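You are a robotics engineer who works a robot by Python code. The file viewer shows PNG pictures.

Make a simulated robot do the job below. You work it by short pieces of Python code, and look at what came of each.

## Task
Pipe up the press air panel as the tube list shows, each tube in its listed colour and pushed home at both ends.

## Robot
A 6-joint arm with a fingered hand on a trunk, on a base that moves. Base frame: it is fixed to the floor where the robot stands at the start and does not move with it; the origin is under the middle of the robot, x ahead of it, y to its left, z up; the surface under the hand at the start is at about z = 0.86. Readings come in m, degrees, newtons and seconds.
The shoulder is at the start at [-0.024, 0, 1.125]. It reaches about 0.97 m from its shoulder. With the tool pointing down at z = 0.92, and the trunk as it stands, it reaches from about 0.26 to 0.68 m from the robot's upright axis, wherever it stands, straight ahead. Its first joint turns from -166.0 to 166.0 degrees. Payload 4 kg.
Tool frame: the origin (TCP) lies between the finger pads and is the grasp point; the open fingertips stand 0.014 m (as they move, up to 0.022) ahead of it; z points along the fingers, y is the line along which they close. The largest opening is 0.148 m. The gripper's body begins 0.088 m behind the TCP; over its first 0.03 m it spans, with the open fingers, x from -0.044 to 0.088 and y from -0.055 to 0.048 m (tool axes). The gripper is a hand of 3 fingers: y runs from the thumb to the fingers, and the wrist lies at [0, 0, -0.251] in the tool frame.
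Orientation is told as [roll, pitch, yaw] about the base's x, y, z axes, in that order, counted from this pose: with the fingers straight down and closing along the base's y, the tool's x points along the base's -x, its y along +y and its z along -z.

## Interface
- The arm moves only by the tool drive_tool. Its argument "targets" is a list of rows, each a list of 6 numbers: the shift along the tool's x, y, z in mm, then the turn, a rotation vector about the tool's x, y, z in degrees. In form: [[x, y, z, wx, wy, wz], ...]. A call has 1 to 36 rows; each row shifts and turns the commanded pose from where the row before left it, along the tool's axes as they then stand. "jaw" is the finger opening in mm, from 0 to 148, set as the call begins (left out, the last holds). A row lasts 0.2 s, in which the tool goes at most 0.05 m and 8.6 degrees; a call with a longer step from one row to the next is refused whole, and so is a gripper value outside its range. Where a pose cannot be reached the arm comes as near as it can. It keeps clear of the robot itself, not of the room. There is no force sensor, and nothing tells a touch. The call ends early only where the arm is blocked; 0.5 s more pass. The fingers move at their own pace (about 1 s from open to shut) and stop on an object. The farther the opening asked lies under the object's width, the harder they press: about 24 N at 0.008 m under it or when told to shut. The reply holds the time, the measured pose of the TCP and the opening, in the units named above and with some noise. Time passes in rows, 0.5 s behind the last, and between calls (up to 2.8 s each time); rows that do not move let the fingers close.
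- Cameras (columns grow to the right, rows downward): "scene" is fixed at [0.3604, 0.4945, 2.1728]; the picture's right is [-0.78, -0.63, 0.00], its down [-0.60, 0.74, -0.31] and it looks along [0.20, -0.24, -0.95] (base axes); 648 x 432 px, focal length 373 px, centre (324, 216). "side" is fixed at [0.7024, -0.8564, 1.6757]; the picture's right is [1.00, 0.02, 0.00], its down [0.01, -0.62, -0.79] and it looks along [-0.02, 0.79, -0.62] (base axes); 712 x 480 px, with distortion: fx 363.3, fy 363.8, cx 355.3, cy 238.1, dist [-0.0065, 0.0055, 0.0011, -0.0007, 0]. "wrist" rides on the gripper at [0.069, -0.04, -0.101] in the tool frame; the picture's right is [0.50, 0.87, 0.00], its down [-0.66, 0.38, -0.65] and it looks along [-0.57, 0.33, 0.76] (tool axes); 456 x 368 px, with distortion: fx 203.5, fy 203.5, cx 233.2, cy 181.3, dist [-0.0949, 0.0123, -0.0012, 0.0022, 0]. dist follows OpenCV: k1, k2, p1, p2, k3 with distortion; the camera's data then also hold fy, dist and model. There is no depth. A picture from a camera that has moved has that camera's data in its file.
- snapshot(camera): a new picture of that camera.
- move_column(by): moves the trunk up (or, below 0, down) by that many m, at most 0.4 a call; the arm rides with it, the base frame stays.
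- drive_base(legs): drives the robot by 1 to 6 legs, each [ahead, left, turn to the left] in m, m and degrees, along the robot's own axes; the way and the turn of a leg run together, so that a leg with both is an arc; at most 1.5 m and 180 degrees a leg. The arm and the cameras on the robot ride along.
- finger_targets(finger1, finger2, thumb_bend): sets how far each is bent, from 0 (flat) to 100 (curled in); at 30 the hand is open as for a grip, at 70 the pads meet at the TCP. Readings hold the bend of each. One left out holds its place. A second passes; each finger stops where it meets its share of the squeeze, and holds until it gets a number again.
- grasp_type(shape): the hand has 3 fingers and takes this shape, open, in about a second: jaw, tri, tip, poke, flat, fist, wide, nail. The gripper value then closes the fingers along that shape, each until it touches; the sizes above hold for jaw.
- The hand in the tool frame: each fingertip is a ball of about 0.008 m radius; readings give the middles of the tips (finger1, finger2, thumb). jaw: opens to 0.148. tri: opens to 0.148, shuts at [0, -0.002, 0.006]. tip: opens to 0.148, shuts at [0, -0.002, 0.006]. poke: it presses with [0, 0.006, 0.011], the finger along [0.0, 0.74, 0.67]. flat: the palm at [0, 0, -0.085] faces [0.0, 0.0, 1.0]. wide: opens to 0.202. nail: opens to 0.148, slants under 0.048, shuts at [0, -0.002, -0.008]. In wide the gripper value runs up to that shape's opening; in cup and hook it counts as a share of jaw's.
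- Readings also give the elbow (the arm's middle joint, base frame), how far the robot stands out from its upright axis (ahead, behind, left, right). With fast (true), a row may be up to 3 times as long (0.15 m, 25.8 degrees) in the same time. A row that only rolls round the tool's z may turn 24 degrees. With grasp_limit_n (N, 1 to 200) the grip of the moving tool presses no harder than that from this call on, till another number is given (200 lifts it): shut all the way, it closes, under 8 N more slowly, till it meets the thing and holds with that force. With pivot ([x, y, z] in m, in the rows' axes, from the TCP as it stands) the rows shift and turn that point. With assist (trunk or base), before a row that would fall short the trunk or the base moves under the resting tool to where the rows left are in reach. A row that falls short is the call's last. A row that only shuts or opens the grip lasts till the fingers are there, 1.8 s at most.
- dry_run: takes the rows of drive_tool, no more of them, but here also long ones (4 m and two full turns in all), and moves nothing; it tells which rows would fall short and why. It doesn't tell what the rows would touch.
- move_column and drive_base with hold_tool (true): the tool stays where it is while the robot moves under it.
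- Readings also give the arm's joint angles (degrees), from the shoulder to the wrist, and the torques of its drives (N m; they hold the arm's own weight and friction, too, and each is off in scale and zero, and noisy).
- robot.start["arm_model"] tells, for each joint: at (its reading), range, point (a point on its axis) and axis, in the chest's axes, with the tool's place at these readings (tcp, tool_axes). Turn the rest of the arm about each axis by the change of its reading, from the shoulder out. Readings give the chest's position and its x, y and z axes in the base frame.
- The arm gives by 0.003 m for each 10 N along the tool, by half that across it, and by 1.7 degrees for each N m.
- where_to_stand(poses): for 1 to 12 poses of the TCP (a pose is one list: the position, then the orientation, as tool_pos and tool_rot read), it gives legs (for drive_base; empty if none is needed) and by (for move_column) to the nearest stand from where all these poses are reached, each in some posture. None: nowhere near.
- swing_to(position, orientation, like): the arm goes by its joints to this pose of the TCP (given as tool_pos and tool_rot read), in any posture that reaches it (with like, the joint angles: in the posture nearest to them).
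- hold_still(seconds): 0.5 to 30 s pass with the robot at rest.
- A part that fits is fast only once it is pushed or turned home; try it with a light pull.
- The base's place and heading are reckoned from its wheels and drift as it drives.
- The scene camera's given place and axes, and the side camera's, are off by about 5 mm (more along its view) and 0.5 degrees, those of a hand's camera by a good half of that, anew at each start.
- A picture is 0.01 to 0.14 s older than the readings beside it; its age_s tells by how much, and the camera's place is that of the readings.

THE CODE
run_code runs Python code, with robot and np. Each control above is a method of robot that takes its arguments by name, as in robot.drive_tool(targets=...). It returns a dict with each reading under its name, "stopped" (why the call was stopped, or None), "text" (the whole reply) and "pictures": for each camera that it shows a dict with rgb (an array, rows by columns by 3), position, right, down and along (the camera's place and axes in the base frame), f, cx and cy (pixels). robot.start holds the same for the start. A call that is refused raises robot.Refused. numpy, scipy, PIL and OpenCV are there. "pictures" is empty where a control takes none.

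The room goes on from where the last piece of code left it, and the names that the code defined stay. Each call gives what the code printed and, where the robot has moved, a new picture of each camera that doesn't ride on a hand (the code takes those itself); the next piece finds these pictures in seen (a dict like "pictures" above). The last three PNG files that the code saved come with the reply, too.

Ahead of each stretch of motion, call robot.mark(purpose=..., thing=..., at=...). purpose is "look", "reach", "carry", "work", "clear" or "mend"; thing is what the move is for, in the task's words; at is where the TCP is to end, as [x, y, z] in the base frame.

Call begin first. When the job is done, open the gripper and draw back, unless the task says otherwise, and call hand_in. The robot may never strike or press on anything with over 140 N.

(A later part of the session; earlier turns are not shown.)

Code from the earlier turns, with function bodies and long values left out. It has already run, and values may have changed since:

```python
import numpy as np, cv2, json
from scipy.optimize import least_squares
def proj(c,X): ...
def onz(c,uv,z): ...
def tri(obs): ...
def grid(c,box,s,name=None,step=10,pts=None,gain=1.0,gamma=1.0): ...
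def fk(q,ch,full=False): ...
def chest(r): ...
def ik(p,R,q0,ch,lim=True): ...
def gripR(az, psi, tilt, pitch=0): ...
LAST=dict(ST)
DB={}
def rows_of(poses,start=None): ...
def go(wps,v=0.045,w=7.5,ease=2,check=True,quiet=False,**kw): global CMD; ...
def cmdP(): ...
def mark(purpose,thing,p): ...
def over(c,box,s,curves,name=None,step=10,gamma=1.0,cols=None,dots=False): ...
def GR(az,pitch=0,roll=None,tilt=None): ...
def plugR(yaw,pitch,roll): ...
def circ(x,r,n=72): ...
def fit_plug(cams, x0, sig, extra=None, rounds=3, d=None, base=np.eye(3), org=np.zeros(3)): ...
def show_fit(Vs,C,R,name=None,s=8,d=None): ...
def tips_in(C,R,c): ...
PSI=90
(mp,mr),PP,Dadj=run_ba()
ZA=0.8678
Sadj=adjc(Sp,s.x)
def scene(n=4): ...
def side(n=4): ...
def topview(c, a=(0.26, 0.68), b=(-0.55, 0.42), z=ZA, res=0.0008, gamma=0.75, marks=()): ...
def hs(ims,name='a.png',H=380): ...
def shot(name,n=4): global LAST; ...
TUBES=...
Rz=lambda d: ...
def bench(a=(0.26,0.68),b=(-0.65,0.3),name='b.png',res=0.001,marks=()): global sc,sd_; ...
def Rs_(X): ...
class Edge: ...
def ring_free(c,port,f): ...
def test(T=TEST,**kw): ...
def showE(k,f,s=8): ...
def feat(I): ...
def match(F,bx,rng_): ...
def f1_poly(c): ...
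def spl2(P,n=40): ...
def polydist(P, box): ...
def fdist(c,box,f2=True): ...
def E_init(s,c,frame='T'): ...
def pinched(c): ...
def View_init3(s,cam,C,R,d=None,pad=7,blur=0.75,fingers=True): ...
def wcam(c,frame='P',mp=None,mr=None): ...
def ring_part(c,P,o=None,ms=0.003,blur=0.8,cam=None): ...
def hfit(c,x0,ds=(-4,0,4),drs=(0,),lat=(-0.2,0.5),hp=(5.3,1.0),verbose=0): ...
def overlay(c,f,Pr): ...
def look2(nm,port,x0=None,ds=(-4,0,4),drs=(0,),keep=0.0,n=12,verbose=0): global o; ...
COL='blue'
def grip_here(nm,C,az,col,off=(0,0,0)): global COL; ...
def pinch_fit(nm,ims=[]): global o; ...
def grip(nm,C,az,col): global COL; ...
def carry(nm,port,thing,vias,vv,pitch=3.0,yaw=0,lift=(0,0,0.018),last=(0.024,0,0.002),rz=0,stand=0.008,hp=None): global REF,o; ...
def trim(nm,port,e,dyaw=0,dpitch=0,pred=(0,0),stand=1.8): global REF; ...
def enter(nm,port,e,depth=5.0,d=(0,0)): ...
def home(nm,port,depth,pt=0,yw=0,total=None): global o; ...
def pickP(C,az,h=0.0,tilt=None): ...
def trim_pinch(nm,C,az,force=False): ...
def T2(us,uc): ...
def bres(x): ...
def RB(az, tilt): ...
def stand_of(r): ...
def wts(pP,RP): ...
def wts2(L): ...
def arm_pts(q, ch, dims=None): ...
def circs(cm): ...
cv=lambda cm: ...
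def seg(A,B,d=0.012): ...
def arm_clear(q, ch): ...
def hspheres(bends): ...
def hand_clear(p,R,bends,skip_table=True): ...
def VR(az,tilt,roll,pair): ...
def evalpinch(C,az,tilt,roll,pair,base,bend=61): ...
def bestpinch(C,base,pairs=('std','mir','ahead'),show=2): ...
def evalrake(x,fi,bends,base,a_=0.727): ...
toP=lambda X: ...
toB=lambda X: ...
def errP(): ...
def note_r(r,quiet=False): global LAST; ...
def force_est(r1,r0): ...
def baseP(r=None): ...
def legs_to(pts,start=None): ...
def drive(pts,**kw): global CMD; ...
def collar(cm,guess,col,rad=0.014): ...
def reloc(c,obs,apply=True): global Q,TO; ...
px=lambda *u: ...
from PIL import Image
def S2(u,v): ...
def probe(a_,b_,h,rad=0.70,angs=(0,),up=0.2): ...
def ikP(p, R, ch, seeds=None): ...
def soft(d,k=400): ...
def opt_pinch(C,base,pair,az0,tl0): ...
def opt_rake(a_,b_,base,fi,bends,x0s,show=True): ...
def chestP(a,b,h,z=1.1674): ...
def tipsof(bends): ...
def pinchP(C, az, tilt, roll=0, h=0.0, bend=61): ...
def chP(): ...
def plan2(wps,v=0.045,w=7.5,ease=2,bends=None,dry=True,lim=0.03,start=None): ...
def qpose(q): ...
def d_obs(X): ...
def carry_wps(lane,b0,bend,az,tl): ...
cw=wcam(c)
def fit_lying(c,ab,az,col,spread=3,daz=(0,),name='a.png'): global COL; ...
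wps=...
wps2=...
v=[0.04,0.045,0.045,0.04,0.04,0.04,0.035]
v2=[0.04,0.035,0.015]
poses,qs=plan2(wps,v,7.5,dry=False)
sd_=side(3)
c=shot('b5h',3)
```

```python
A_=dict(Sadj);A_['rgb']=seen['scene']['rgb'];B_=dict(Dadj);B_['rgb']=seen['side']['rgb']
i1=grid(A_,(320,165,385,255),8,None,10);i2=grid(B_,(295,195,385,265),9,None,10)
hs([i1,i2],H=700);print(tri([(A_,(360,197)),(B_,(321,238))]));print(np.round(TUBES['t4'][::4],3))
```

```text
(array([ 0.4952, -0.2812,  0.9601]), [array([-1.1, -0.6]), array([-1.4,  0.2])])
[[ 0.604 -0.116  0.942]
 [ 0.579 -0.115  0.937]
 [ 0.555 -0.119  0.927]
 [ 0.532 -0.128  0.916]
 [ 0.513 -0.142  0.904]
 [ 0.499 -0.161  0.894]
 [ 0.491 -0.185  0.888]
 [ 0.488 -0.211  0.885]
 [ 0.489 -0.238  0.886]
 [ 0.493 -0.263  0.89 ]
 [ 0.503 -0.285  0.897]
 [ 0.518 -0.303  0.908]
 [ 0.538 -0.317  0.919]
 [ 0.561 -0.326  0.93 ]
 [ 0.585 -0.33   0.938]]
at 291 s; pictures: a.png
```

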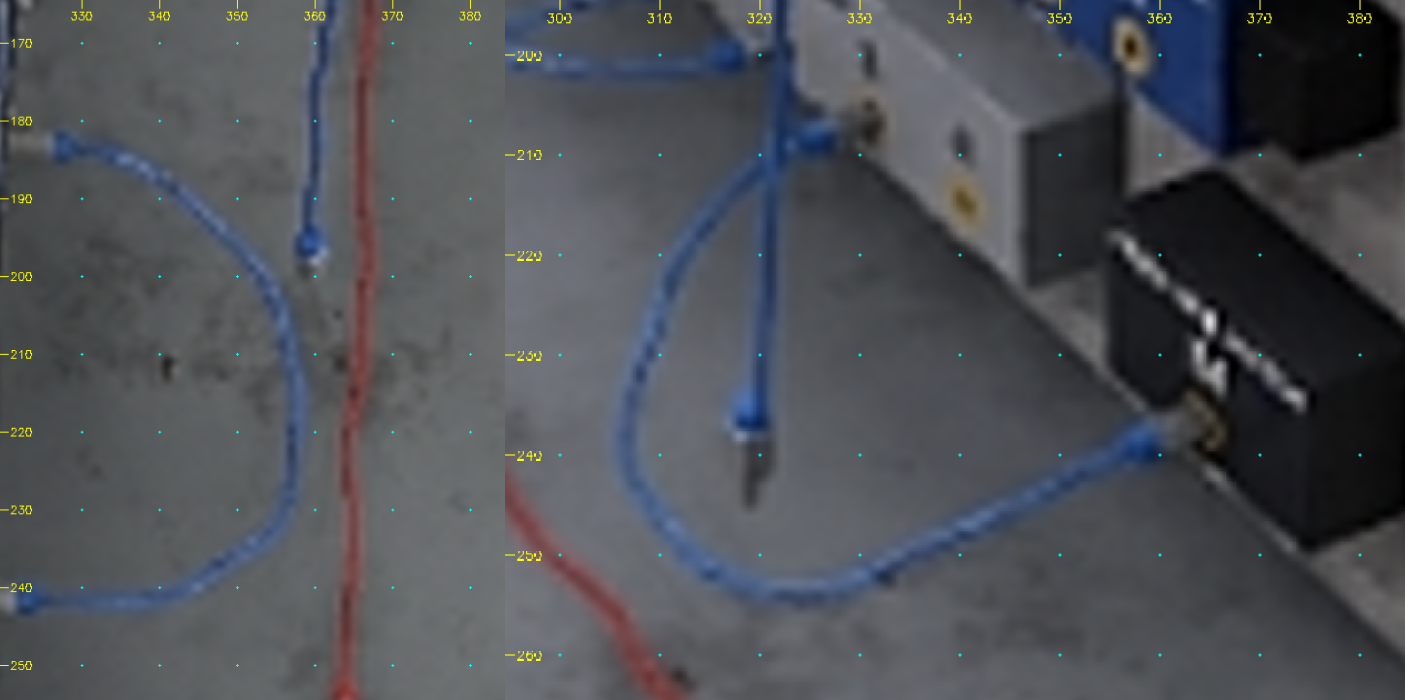

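```python
wps2=[(np.array([0.532,-0.425,1.31]),GR(100,tilt=44)),(np.array([0.532,-0.46,1.25]),GR(99,tilt=39)),(np.array([0.528,-0.62,1.11]),GR(96,tilt=26)),(np.array([0.525,-0.785,0.935]),GR(88,tilt=13)),(np.array([0.525,-0.818,0.89]),GR(87,tilt=12))]
v2=[0.022,0.025,0.04,0.035,0.015]
poses,qs=plan2(wps2,v2,7.5)
go(wps2,v2,7.5,ease=2)
c=shot('b5d',3);Image.fromarray(c['rgb']).resize((912,736),Image.LANCZOS).save('b.png')
sd_=side(3);Image.fromarray(sd_['rgb'][200:440,260:580]).resize((1280,960),Image.LANCZOS).save('a.png')
```

```text
n 24 maxerr 0.0 qmin [-48.   8.   0.  65. -88.  12.  13.] qmax [-21.  27.   0. 142. -11.  42. 138.] dq [ 2.  3.  0.  6. 10.  2. 11.]
{'fing-table': (17, 23)} q end [-48.  27.   0. 142. -88.  12. 138.]
every row is in reach
fingertips at the last pose, as now bent (base frame): [[0.881, -0.365, 0.889], [0.901, -0.351, 0.888], [0.883, -0.344, 0.934]]
t 299.8 stop None P [ 0.5234 -0.8182  0.8896] err [-1.6 -0.2 -0.4] q [-47.8, 27.0, 0.0, 141.9, -87.3, 12.4, 136.8]
at 300 s; pictures: scene, side, b.png, a.png
```

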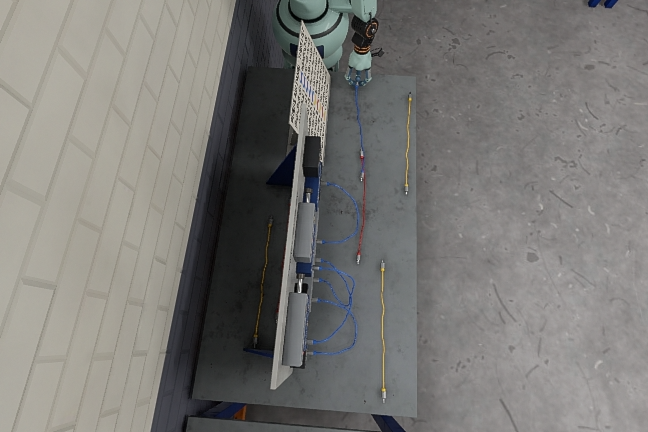

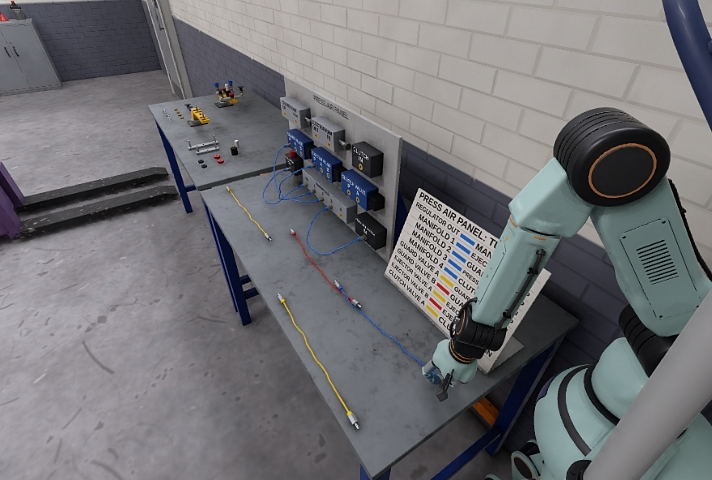

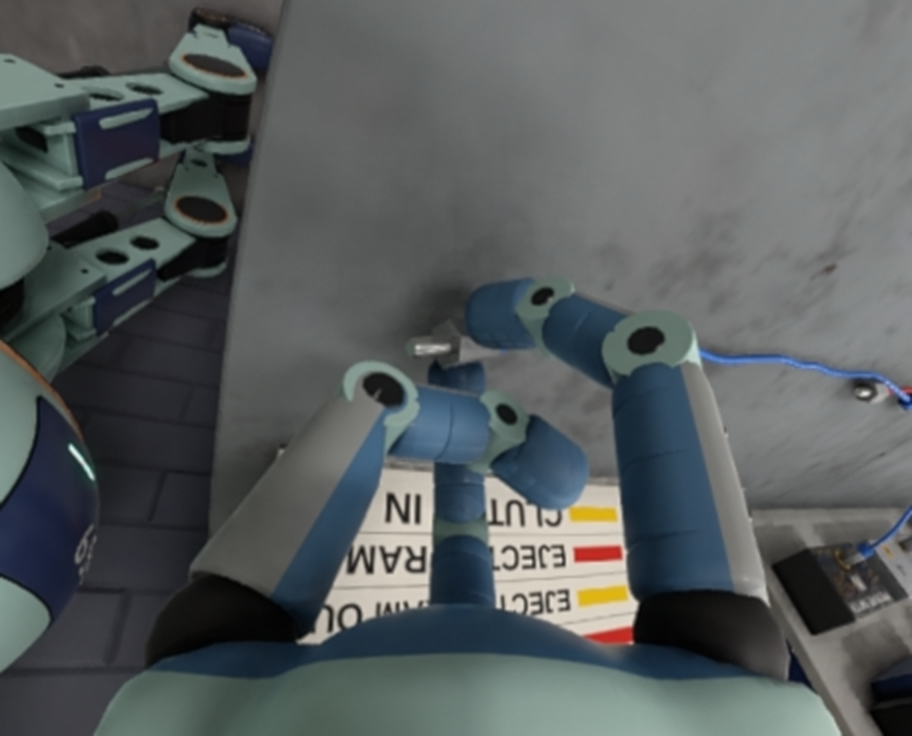

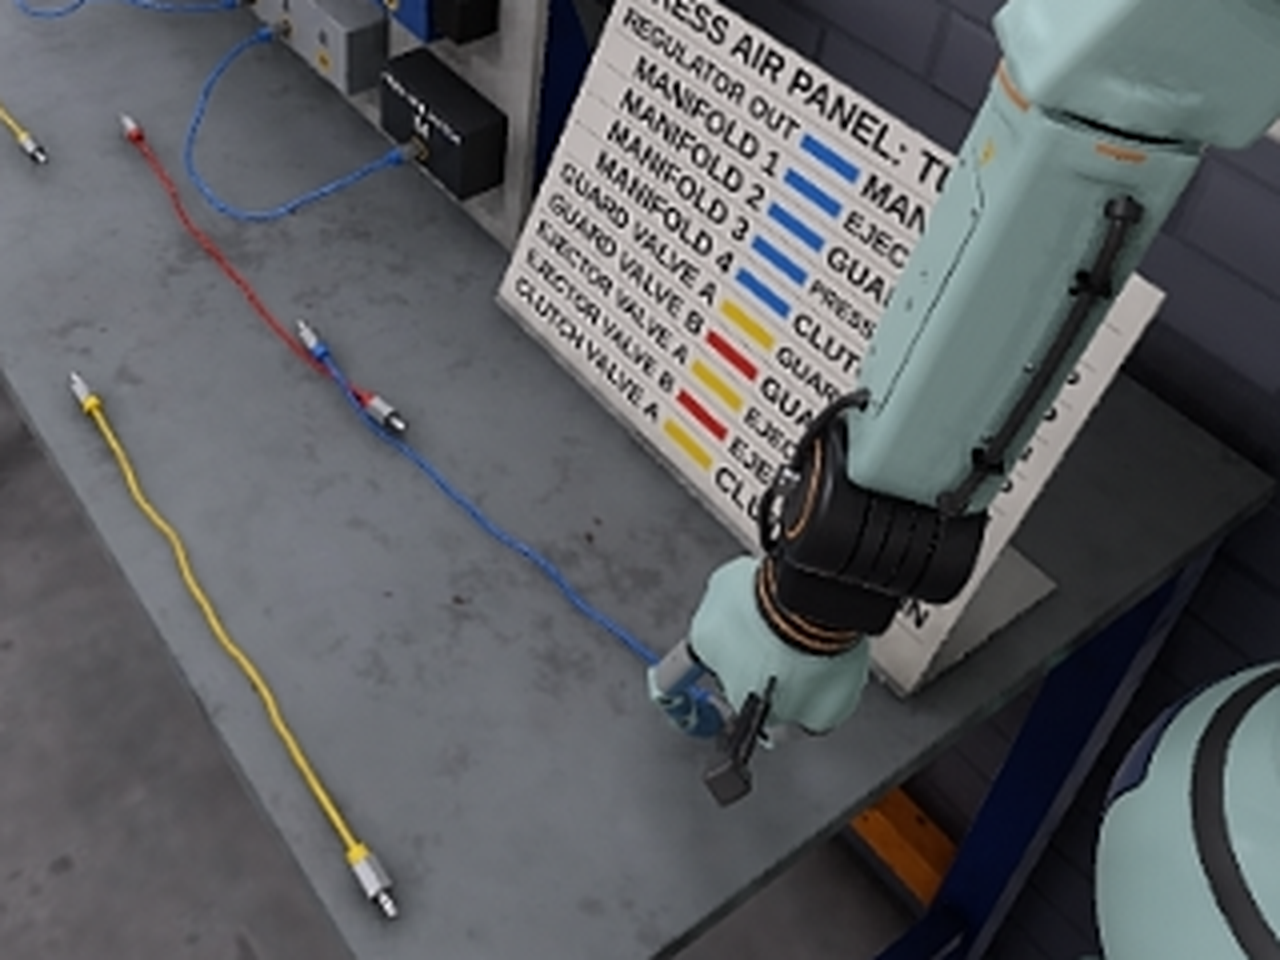

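```python
bench(a=(0.26,0.64),b=(-0.88,0.02),res=0.00065)
cw=wcam(c);Image.fromarray((255*(DB['b5d']['rgb']/255.)**0.8).astype(np.uint8)[150:240,360:456]).resize((960,900),Image.LANCZOS).save('a.png')
```

```text
at 300 s; pictures: b.png, a.png
```

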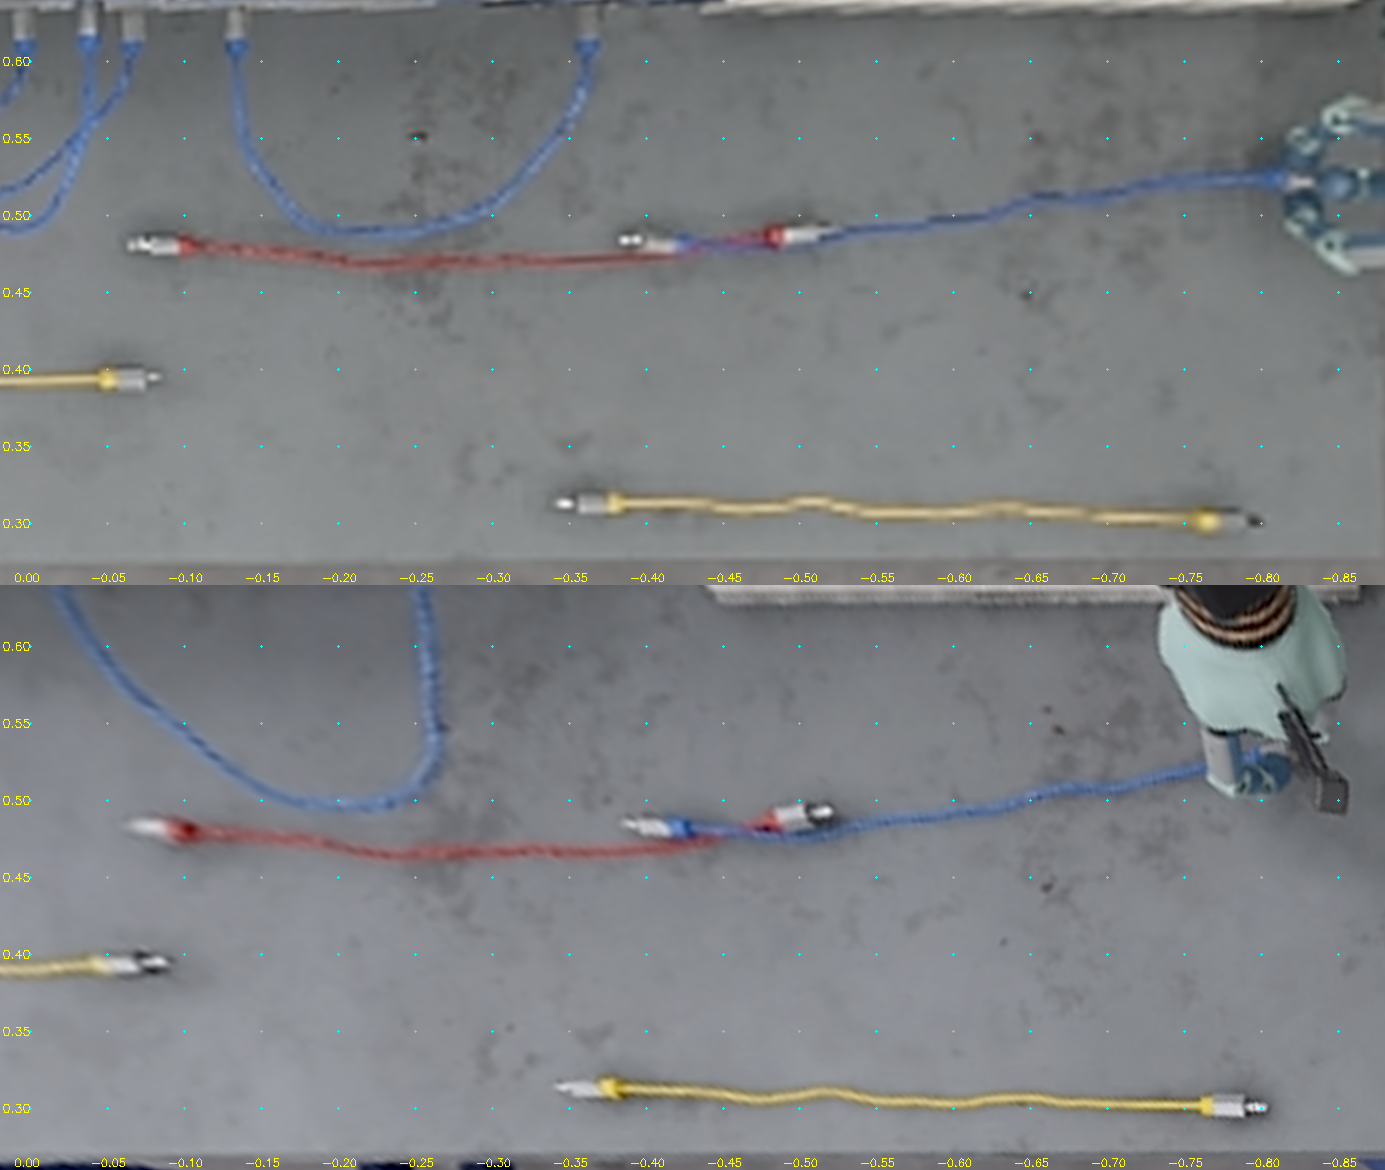

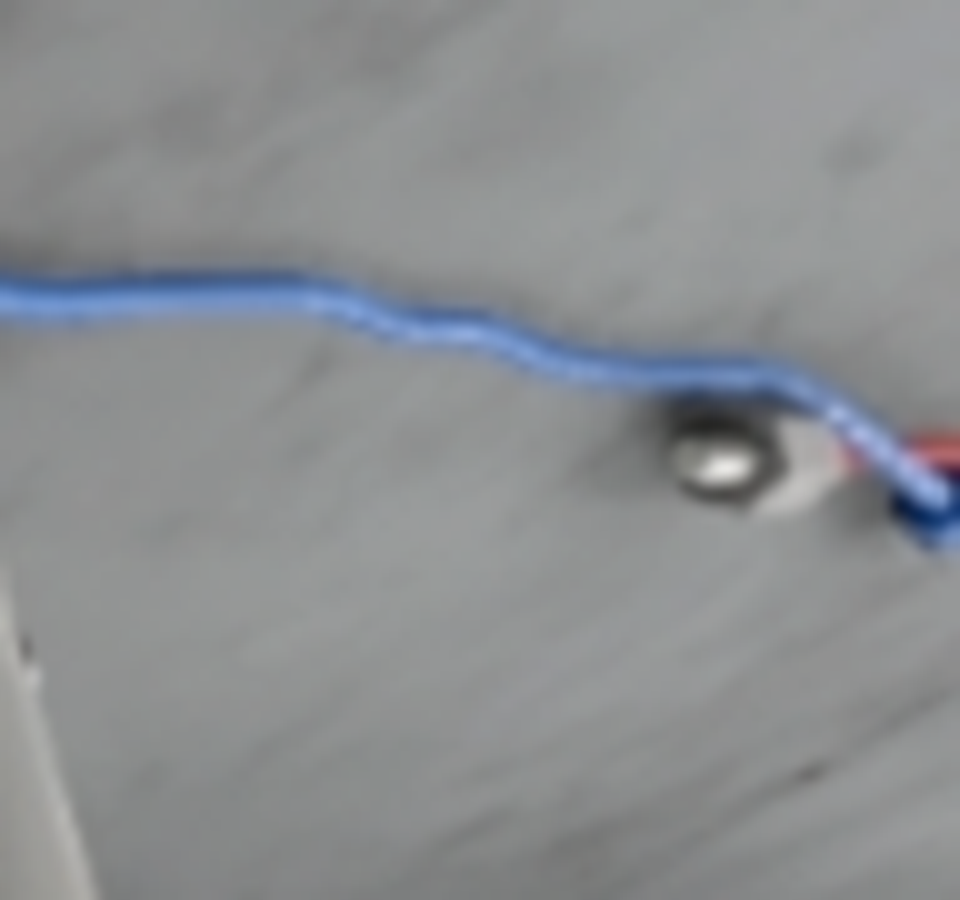

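```python
p,R=cmdP();go([(p+[0,0,-0.013],R)],v=0.008,ease=1,quiet=True)
mark('clear','blue tube',p+[0,0,0.05])
r=note_r(robot.finger_targets(finger1=61,finger2=61));print(r['fingertips'])
BS=tuple(baseP());print(BS,chestP(*BS)[0],chP()[0])
_chestP=chestP
def chestP(*a):return chP() if a==BS else _chestP(*a)
def evalpinch(C,az,tilt,roll,pair,base,bend=62):
    p,Rv=pinchP(C,az,tilt,roll,bend=bend);R=Rv;ch=chestP(*base)
    q,e=ikP(p,R,ch);bends=[bend,bend,100];d=arm_clear(q,ch);hc,fz=hand_clear(p,R,bends);d.update(hc);P_=fk(q,ch,True)[2];d['reach']=0.728-np.linalg.norm(P_[4]-P_[1])-10*e
    d['knuckle']=fz[4:12].min()+0.02
    return min(d.values()),d,q
CY=(0.8096,-0.200,0.8692)
for x0 in((-72,-62),(-75,-52)):opt_pinch(CY,BS,'std',*x0)
for az in(-78,-74,-70,-66):
    for tl in(-48,-54,-60,-66):
        for ro in(0,5):
            m,d,q=evalpinch(CY,az,tl,ro,'std',BS)
            if m>0.004:print(az,tl,ro,round(m*1e3),{k:round(v*1e3) for k,v in d.items() if v<0.03},np.round(q))
```

```text
t 302.0 stop None P [ 0.5251 -0.818   0.8764] err [ 0.1 -0.  -0.6] q [-47.6, 29.4, 0.0, 141.8, -97.6, 12.4, 147.1]
[[0.0221, 0.0132, 0.0047], [-0.0207, 0.0122, 0.0055], [-0.0002, 0.0286, -0.0401]]
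(np.float64(0.7430844769548736), np.float64(-1.0712309501887707), np.float64(89.63139855354981)) [ 0.7428 -1.1105  1.1674] [ 0.7473 -1.1049  1.1672]
std 14 [-65. -64.   3.] {'up-sign': 14, 'wr-wall': 29, 'hand-gusR': 15, 'hand-table': 20, 'reach': 14, 'knuckle': 20} [13. 85.  0. 32. 89. 36. 76.]
std 14 [-65. -64.   3.] {'up-sign': 14, 'wr-wall': 29, 'hand-gusR': 15, 'hand-table': 20, 'reach': 14, 'knuckle': 20} [13. 85.  0. 32. 89. 36. 76.]
-74 -60 5 5 {'up-sign': 5, 'hand-gusR': 11, 'hand-table': 28, 'reach': 27, 'knuckle': 20} [11. 79.  0. 41. 92. 26. 78.]
-70 -54 5 7 {'up-sign': 7, 'hand-gusR': 23, 'reach': 9, 'knuckle': 22} [ 11.  84.   0.  26.  62.  33. 107.]
-70 -60 0 6 {'up-sign': 6, 'hand-gusR': 11, 'hand-table': 28, 'reach': 25, 'knuckle': 23} [11. 80.  0. 40. 90. 27. 74.]
-70 -60 5 9 {'up-sign': 9, 'hand-gusR': 15, 'hand-table': 28, 'reach': 19, 'knuckle': 20} [12. 82.  0. 35. 84. 30. 84.]
-70 -66 0 5 {'up-sign': 8, 'hand-gusR': 5, 'hand-table': 17, 'knuckle': 21} [ 12.  80.   0.  43. 108.  31.  56.]
-70 -66 5 8 {'up-sign': 10, 'hand-gusR': 8, 'hand-table': 17, 'reach': 25, 'knuckle': 18} [ 12.  82.   0.  40. 102.  33.  66.]
-66 -54 0 7 {'up-sign': 7, 'hand-gusR': 22, 'reach': 9, 'knuckle': 25} [ 11.  84.   0.  26.  61.  33. 101.]
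-66 -60 0 10 {'up-sign': 10, 'hand-gusR': 15, 'hand-table': 28, 'reach': 17, 'knuckle': 23} [12. 82.  0. 34. 82. 32. 80.]
-66 -60 5 10 {'up-sign': 12, 'hand-gusR': 20, 'hand-table': 28, 'reach': 10, 'knuckle': 20} [13. 86.  0. 26. 76. 36. 91.]
-66 -66 0 9 {'up-sign': 12, 'hand-gusR': 9, 'hand-table': 17, 'reach': 21, 'knuckle': 21} [13. 83.  0. 37. 99. 34. 64.]
-66 -66 5 13 {'up-sign': 14, 'wr-wall': 28, 'hand-gusR': 13, 'hand-table': 17, 'reach': 16, 'knuckle': 18} [13. 85.  0. 33. 93. 36. 74.]
at 302 s; pictures: scene, side
```

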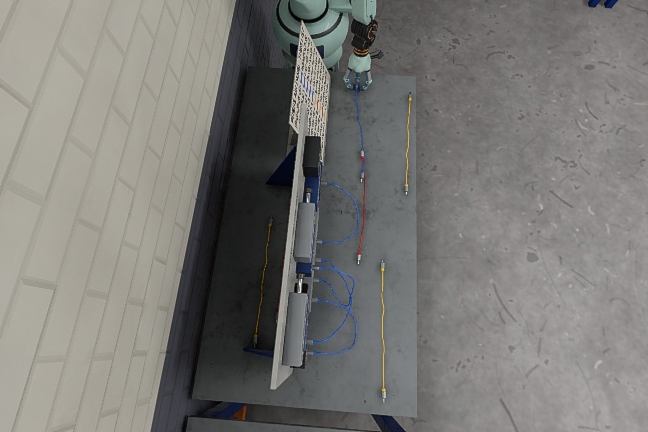

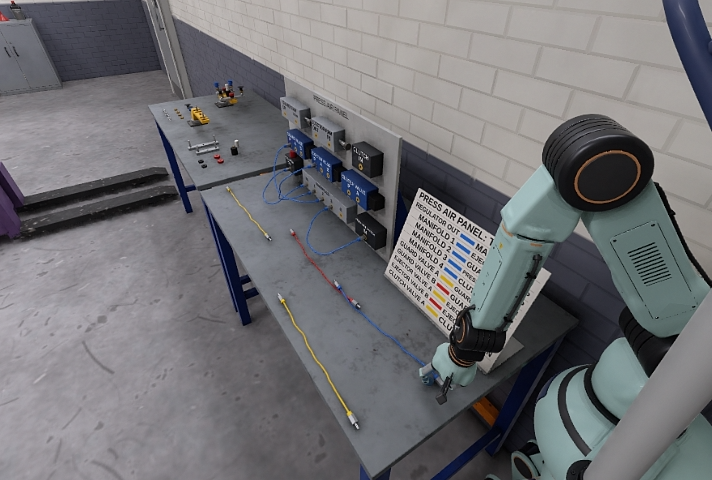

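```python
for k in('st2','b5hov','b5dn','b5l','b5h','b5d'):print(k,np.round(toP(chest(DB[k]['r'])[0]),4),np.round(baseP(DB[k]['r']),3))
from scipy.interpolate import PchipInterpolator
def jpath(qs,n=14):
    qs=np.array(qs,float);P_=np.array([qpose(q)[0] for q in qs]);s_=np.r_[0,np.cumsum(np.linalg.norm(np.diff(P_,axis=0),axis=1)+0.001*np.abs(np.diff(qs,axis=0)).max(1))]
    f=PchipInterpolator(s_,qs);return [qpose(f(t)) for t in np.linspace(0,s_[-1],n+1)[1:]]
def qof(p,R,seed):
    q,e=ik(np.array(p,float),R,seed,chP());assert e<1e-3,e;return q
p,R=cmdP();q0=qof(p,R,LAST['joint angles']);q1=qof(p+[0,0.012,0.06],R,q0)
CY=np.array([0.8096,-0.200,0.8692]);ph,Rh=pinchP(CY,-68,-62,2,h=0.03);qh=qof(ph,Rh,[12,80,0,37,85,30,80])
q2=qof([0.59,-0.66,1.20],GR(150,tilt=-2),[-20,-5,0,115,-15,55,70]);q3=qof([0.76,-0.52,1.26],GR(-150,tilt=-20),[0,5,0,100,20,50,110]);q4=qof([0.85,-0.30,1.05],GR(-85,tilt=-48),[12,45,0,65,50,30,105])
for q in(q0,q1,q2,q3,q4,qh):print(np.round(q))
wps=jpath([q0,q1,q2,q3,q4,qh],18);v=[0.03]+[0.048]*15+[0.035,0.025]
poses,qs=plan2(wps,v,8.3);print(np.round([toP(p) for p,R in poses[::3]],3))
```

```text
st2 [ 0.7473 -1.1053  1.1671] [ 0.743 -1.071 89.631]
b5hov [ 0.7474 -1.1048  1.1672] [ 0.743 -1.071 89.631]
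b5dn [ 0.7473 -1.1049  1.1672] [ 0.743 -1.071 89.631]
b5l [ 0.7474 -1.1048  1.1672] [ 0.743 -1.071 89.631]
b5h [ 0.7472 -1.1048  1.1672] [ 0.743 -1.071 89.631]
b5d [ 0.7473 -1.1049  1.1672] [ 0.743 -1.071 89.631]
Traceback (most recent call last):
  File "code205", line 10, in <module>
    q2=qof([0.59,-0.66,1.20],GR(150,tilt=-2),[-20,-5,0,115,-15,55,70]);q3=qof([0.76,-0.52,1.26],GR(-150,tilt=-20),[0,5,0,100,20,50,110]);q4=qof([0.85,-0.30,1.05],GR(-85,tilt=-48),[12,45,0,65,50,30,105])
                                                                          ~~~^^^^^^^^^^^^^^^^^^^^^^^^^^^^^^^^^^^^^^^^^^^^^^^^^^^^^^^^^^^
  File "code205", line 7, in qof
    q,e=ik(np.array(p,float),R,seed,chP());assert e<1e-3,e;return q
                                                  ^^^^^^
AssertionError: 0.4128857293897708
at 302 s; pictures: none, as the robot has not moved
```

```python
def handR(az,tilt,spin):return Rz(az)@gripR(0,PSI,tilt)@Rz(spin)
def jvia(p,w):
    # arm angles that put the TCP at p for given wrist angles w
    f=lambda x:qpose([x[0],x[1],0,x[2],*w])[0]-p
    x=least_squares(f,[0,20,90]).x;return np.array([x[0],x[1],0,x[2],*w])
q2=jvia([0.59,-0.67,1.19],(-35,35,125));q3=jvia([0.76,-0.52,1.26],(10,45,115));q4=jvia([0.855,-0.30,1.06],(50,32,105))
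for q in(q0,q1,q2,q3,q4,qh):print(np.round(q))
wps=jpath([q0,q1,q2,q3,q4,qh],18);v=[0.03]+[0.048]*15+[0.035,0.025]
poses,qs=plan2(wps,v,8.3);print(np.round([toP(p) for p,R in poses[::3]],3))
```

```text
[-48.  29.   0. 142. -99.  12. 148.]
[-47.  18.   0. 141. -52.  16.  99.]
[-33. -11.   0. 127. -35.  35. 125.]
[  4.   3.   0.  98.  10.  45. 115.]
[ 15.  46.   0.  69.  50.  32. 105.]
[12. 77.  0. 41. 90. 31. 75.]
n 32 maxerr 0.0 qmin [-47. -10.   0.  41. -91.  12.  75.] qmax [ 15.  77.   0. 142.  90.  44. 140.] dq [ 6.  7.  0.  6. 20.  2. 22.]
{'fing-table': (12, 0), 'wr-wall': (23, 26), 'up-sign': (10, 31), 'hand-gusR': (19, 31)} q end [12. 77.  0. 41. 90. 31. 75.]
every row is in reach
fingertips at the last pose, as now bent (base frame): [[0.827, 0.332, 0.897], [0.8, 0.298, 0.899], [0.852, 0.286, 0.907]]
[[ 0.526 -0.817  0.884]
 [ 0.522 -0.782  0.978]
 [ 0.533 -0.73   1.072]
 [ 0.569 -0.687  1.16 ]
 [ 0.631 -0.639  1.21 ]
 [ 0.705 -0.583  1.236]
 [ 0.768 -0.495  1.257]
 [ 0.819 -0.388  1.19 ]
 [ 0.852 -0.311  1.078]
 [ 0.838 -0.239  0.975]
 [ 0.812 -0.202  0.918]]
at 302 s; pictures: scene, side
```

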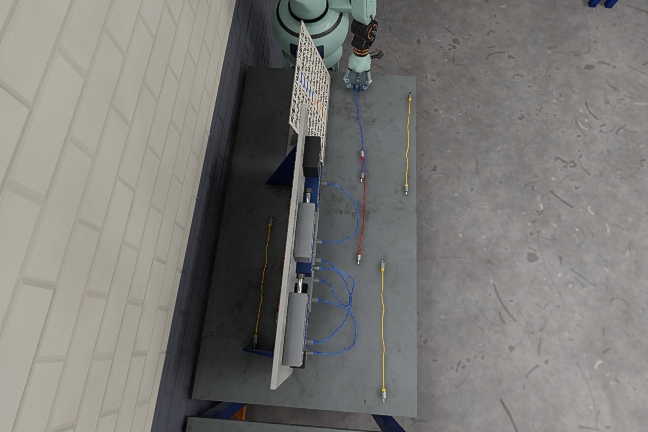

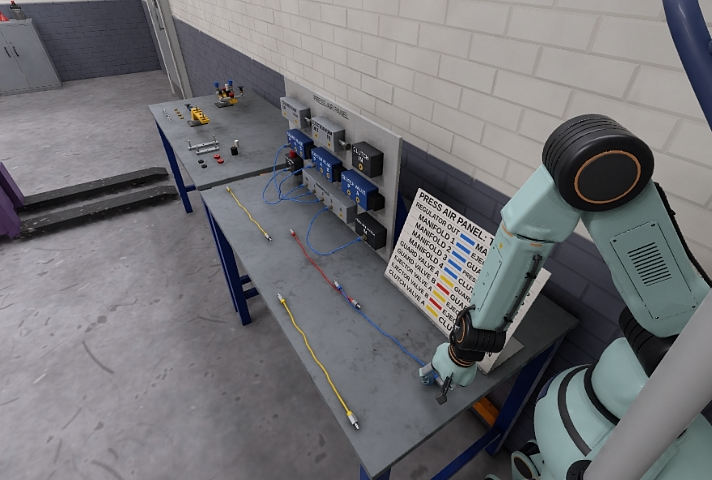

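```python
ph,Rh=pinchP(CY+[0.004,-0.012,0],-68,-62,2,h=0.06);qh=qof(ph,Rh,[12,80,0,37,85,30,80])
wps=jpath([q0,q1,q2,q3,q4,qh],18);v=[0.022]+[0.048]*15+[0.04,0.03]
poses,qs=plan2(wps,v,8.3)
mark('reach','yellow tube (behind the panel)',pinchP(CY,-68,-62,2)[0])
go(wps,v,8.3)
c=shot('y3hov',6);Image.fromarray((255*(c['rgb']/255.)**0.7).astype(np.uint8)).resize((1368,1104),Image.LANCZOS).save('a.png')
def armview(name='b.png'):
    sc=scene(6);q=np.array(LAST['joint angles']);_,_,pts,axs=fk(q,chP(),True);sh,el,wr=pts[1],pts[2],pts[4];d=(el-sh)/np.linalg.norm(el-sh);up_=np.cross(d,axs[1])
    cur=[proj(sc,np.linspace(sh,el,10)+s1*0.037*axs[1]+s2*0.05*up_) for s1 in(-1,1) for s2 in(-1,1)]+[proj(sc,np.linspace([.7455,-.866,1.146],[.7455,-.44,1.146],10))]
    i1=over(sc,(230,0,340,100),7,cur,step=0,gamma=0.7);sd_=side(4)
    cur=[proj(sd_,np.linspace(sh,el,10)+s1*0.037*axs[1]+s2*0.05*up_) for s1 in(-1,1) for s2 in(-1,1)]+[proj(sd_,np.linspace([.741,-.866,1.146],[.741,-.44,1.146],10))]
    i2=over(sd_,(470,170,690,370),3.5,cur,step=0,gamma=0.8);hs([i1,i2],name,H=700)
armview()
```

```text
n 31 maxerr 0.0 qmin [-47. -10.   0.  50. -93.  12.  71.] qmax [ 15.  71.   0. 142.  93.  44. 142.] dq [ 6.  7.  0.  5. 18.  2. 18.]
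{'fing-table': (10, 0), 'wr-wall': (25, 26), 'up-sign': (13, 30), 'hand-gusR': (25, 30)} q end [13. 71.  0. 50. 93. 32. 71.]
every row is in reach
fingertips at the last pose, as now bent (base frame): [[0.837, 0.324, 0.928], [0.81, 0.29, 0.929], [0.862, 0.278, 0.937]]
t 308.6 stop None P [ 0.8147 -0.2124  0.9409] err [ 0.8 -1.  -2.1] q [12.8, 70.8, 0.0, 49.7, 93.0, 31.9, 70.9]
at 309 s; pictures: scene, side, a.png, b.png
```

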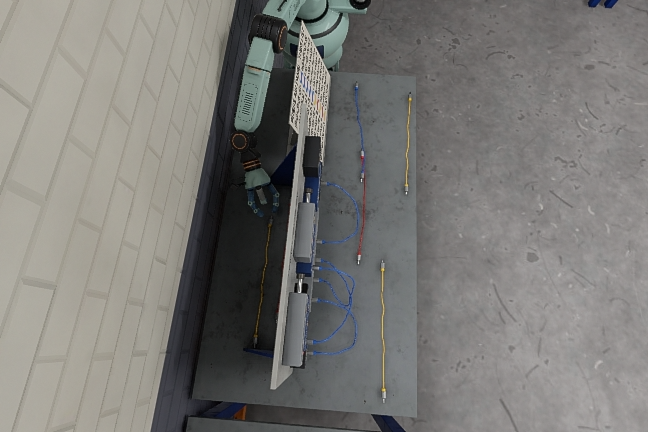

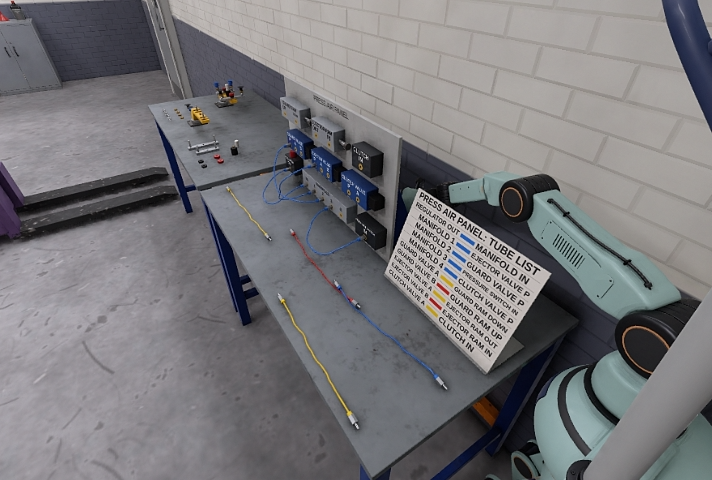

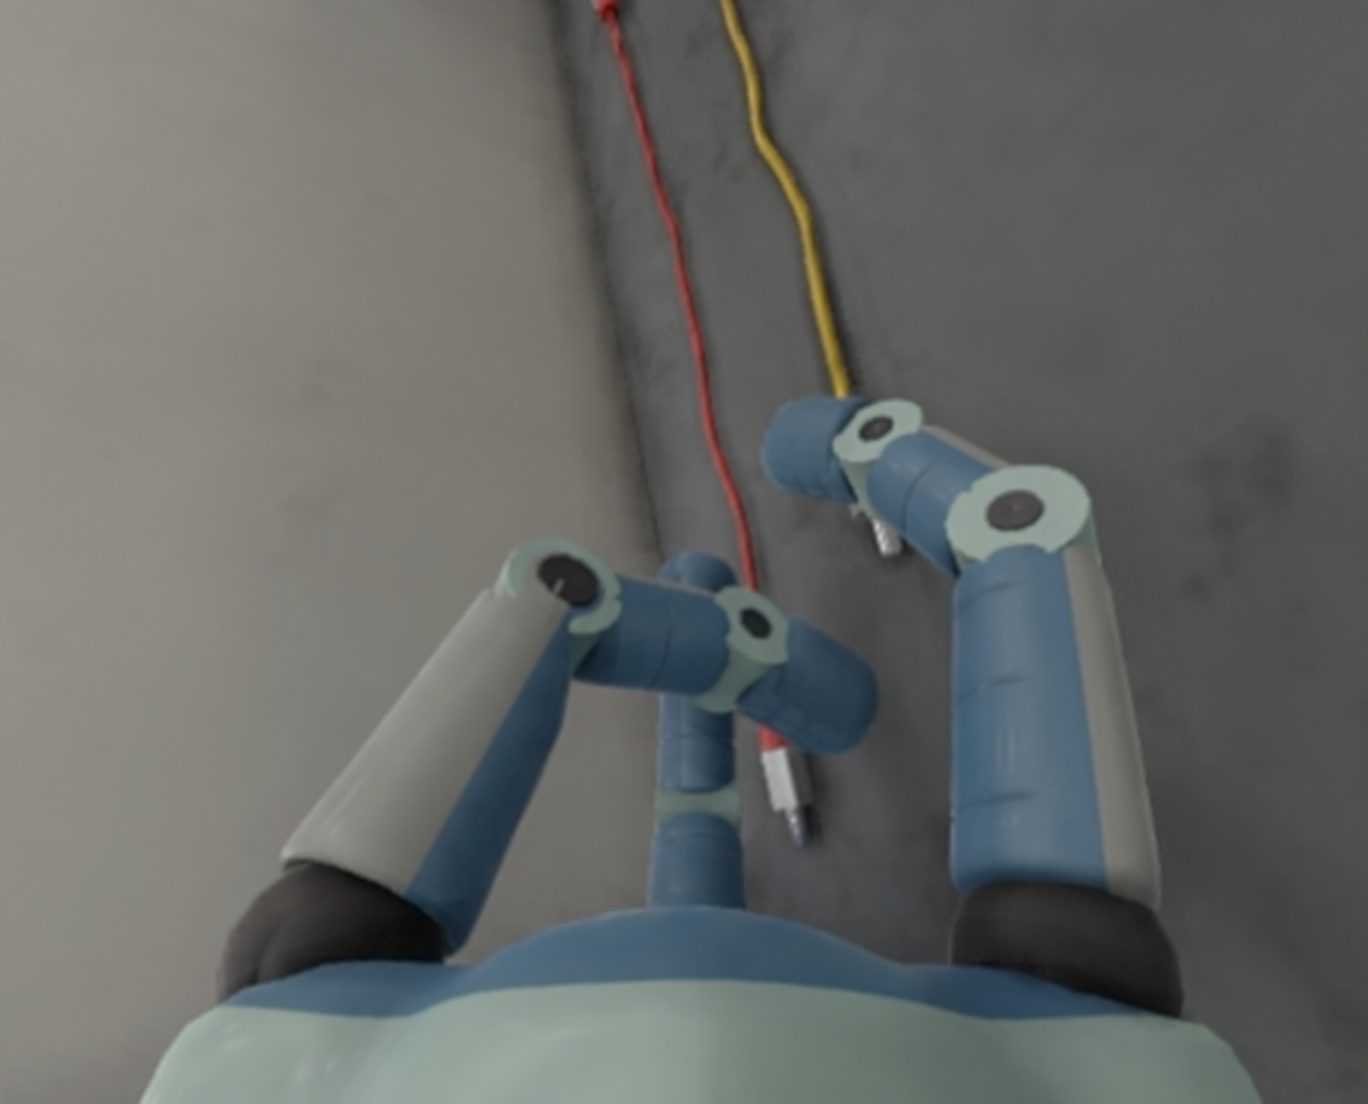

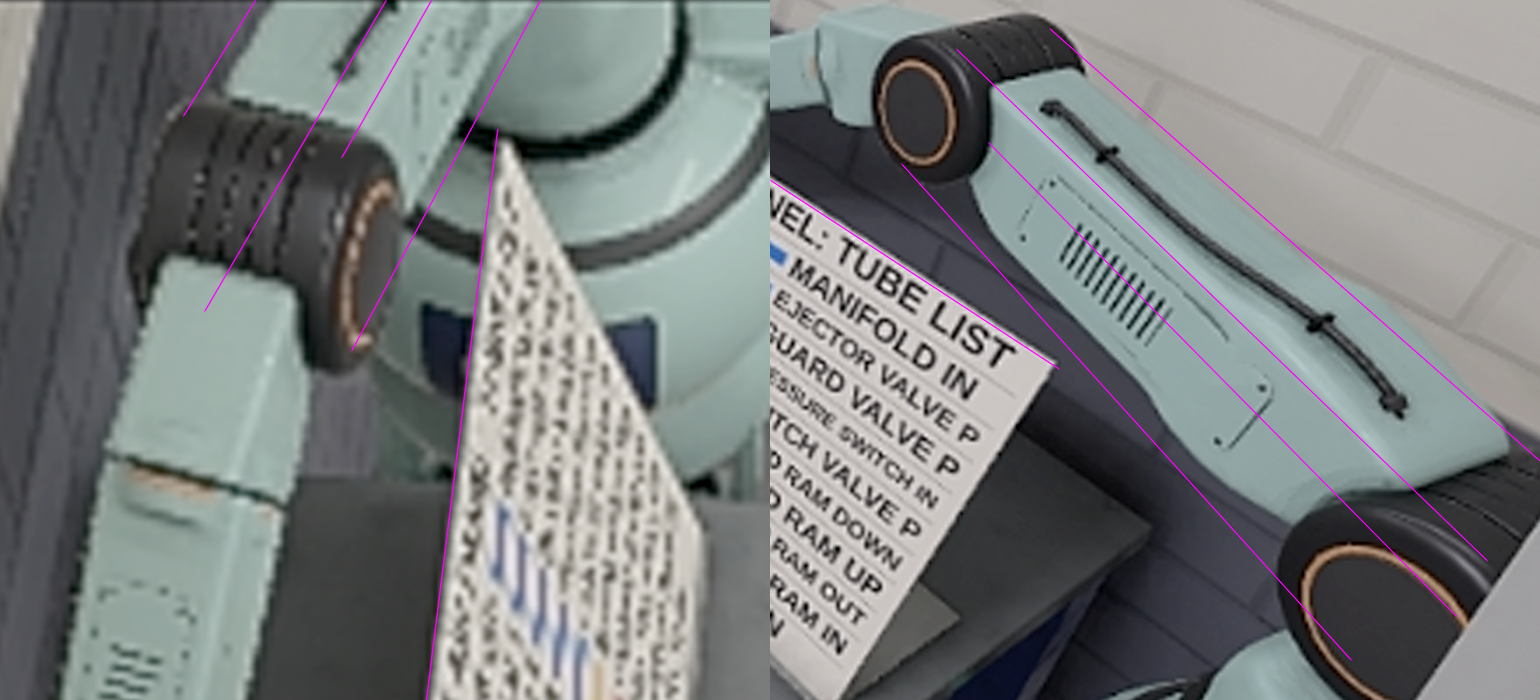

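```python
cw=wcam(c)
print('R2 collar front',onz(cw,(773/3-.33,750/3-.33),ZA+0.004))
R2FIT,im1=fit_lying(c,(0.745,-0.272),-92,'red')
Cy=np.array([0.8096,-0.1878,ZA]);Ry=plugR(-89.7,0,0)
cur=[proj(cw,circ(x_,r_,24)@Ry.T+Cy) for x_,r_ in((0.0328,0.0028),(0.0202,0.0075),(0,0.0075))]+[proj(cw,np.linspace(Cy,Cy+[0,0.06,-0.004],8))]
im2=over(cw,(245,100,330,200),8,cur,step=0,gamma=0.7);hs([im1,im2],H=600)
Image.fromarray(topview(cw,a=(0.68,0.86),b=(-0.35,0.1),res=0.0004,z=0.863,gamma=0.6)).save('b.png')
```

```text
R2 collar front [ 0.7464 -0.2697  0.8718]
[ 742.3 -269.3  867.7  -91.1   -0.7  -12.6] 0.45
[ 744.  -269.5  867.9  -89.4   -0.1   -3.4] 0.46
[ 746.2 -269.   867.9  -89.9   -0.7    7.7] 0.47
at 309 s; pictures: a.png, b.png
```

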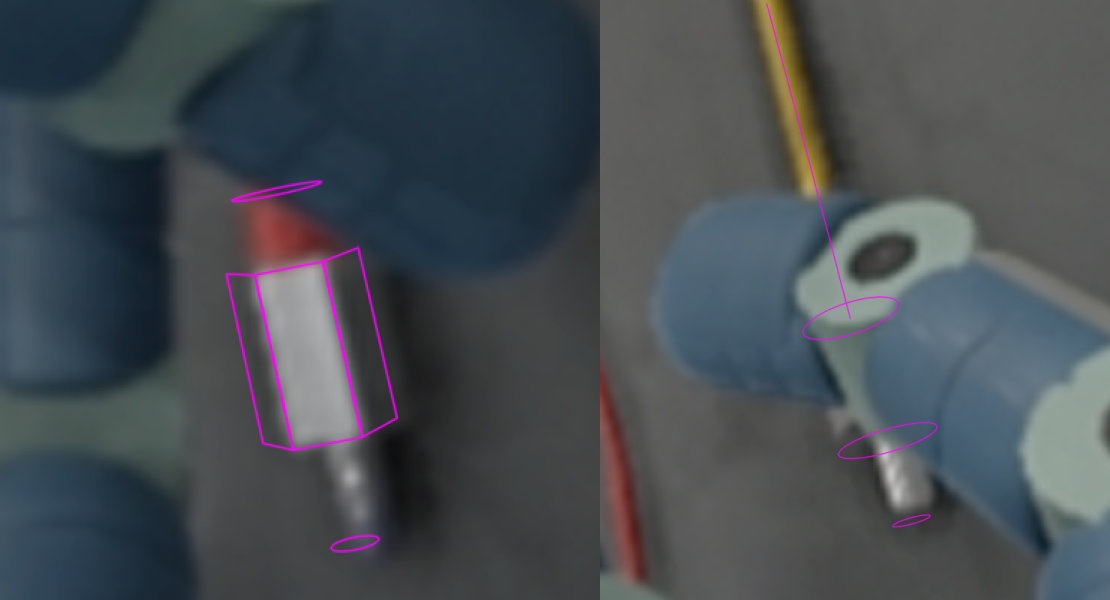

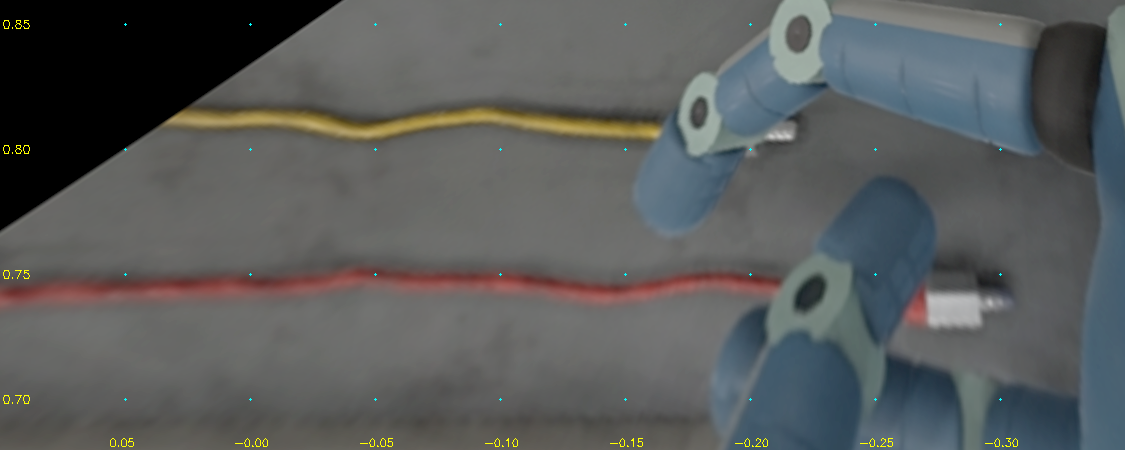

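```python
CY=np.array([0.8102,-0.1985,0.8688]);pt,Rt=pinchP(CY,-68,-62,2)
wps=[(pt+[0.001,-0.002,0.022],Rt),(pt+[0,0,0.003],Rt)];v=[0.018,0.008]
poses,qs=plan2(wps,v,6,ease=1)
r0=LAST
go(wps,v,6,ease=1)
c=shot('y3dn',6);print(np.round(force_est(LAST,r0),1))
x,im1=fit_lying(c,(0.8096,-0.1868),-90,'yellow',spread=1.5);print(tips_in(x[:3]*1e-3,plugR(x[3],0,0),c))
hs([im1,(255*(c['rgb']/255.)**0.7).astype(np.uint8)[80:240,160:340]],H=600);armview()
```

```text
n 6 maxerr 0.0 qmin [12. 72.  0. 36. 89. 31. 71.] qmax [13. 82.  0. 48. 93. 32. 76.] dq [0. 3. 0. 4. 1. 0. 2.]
{'up-sign': (10, 5), 'hand-gusR': (15, 5), 'fing-table': (2, 5), 'hand-table': (28, 5)} q end [12. 82.  0. 36. 89. 31. 76.]
every row is in reach
fingertips at the last pose, as now bent (base frame): [[0.826, 0.334, 0.87], [0.8, 0.3, 0.872], [0.85, 0.289, 0.878]]
t 310.3 stop None P [ 0.8107 -0.197   0.8843] err [ 0.3  0.9 -1.3] q [12.1, 82.3, 0.0, 35.1, 88.1, 31.4, 76.9]
[0.5 0.4 0.6]
[ 808.9 -184.6  867.3  -89.4    0.1    0.4] 0.6
[ 809.7 -184.9  867.9  -89.5   -0.3    2.1] 0.6
[ 809.5 -184.9  867.6  -88.7    0.     2.7] 0.61
[[  5.4  21.1   2.4]
 [ 21.8 -18.5   4. ]
 [ 57.4  18.1  10.3]]
at 310 s; pictures: scene, side, a.png, b.png
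```

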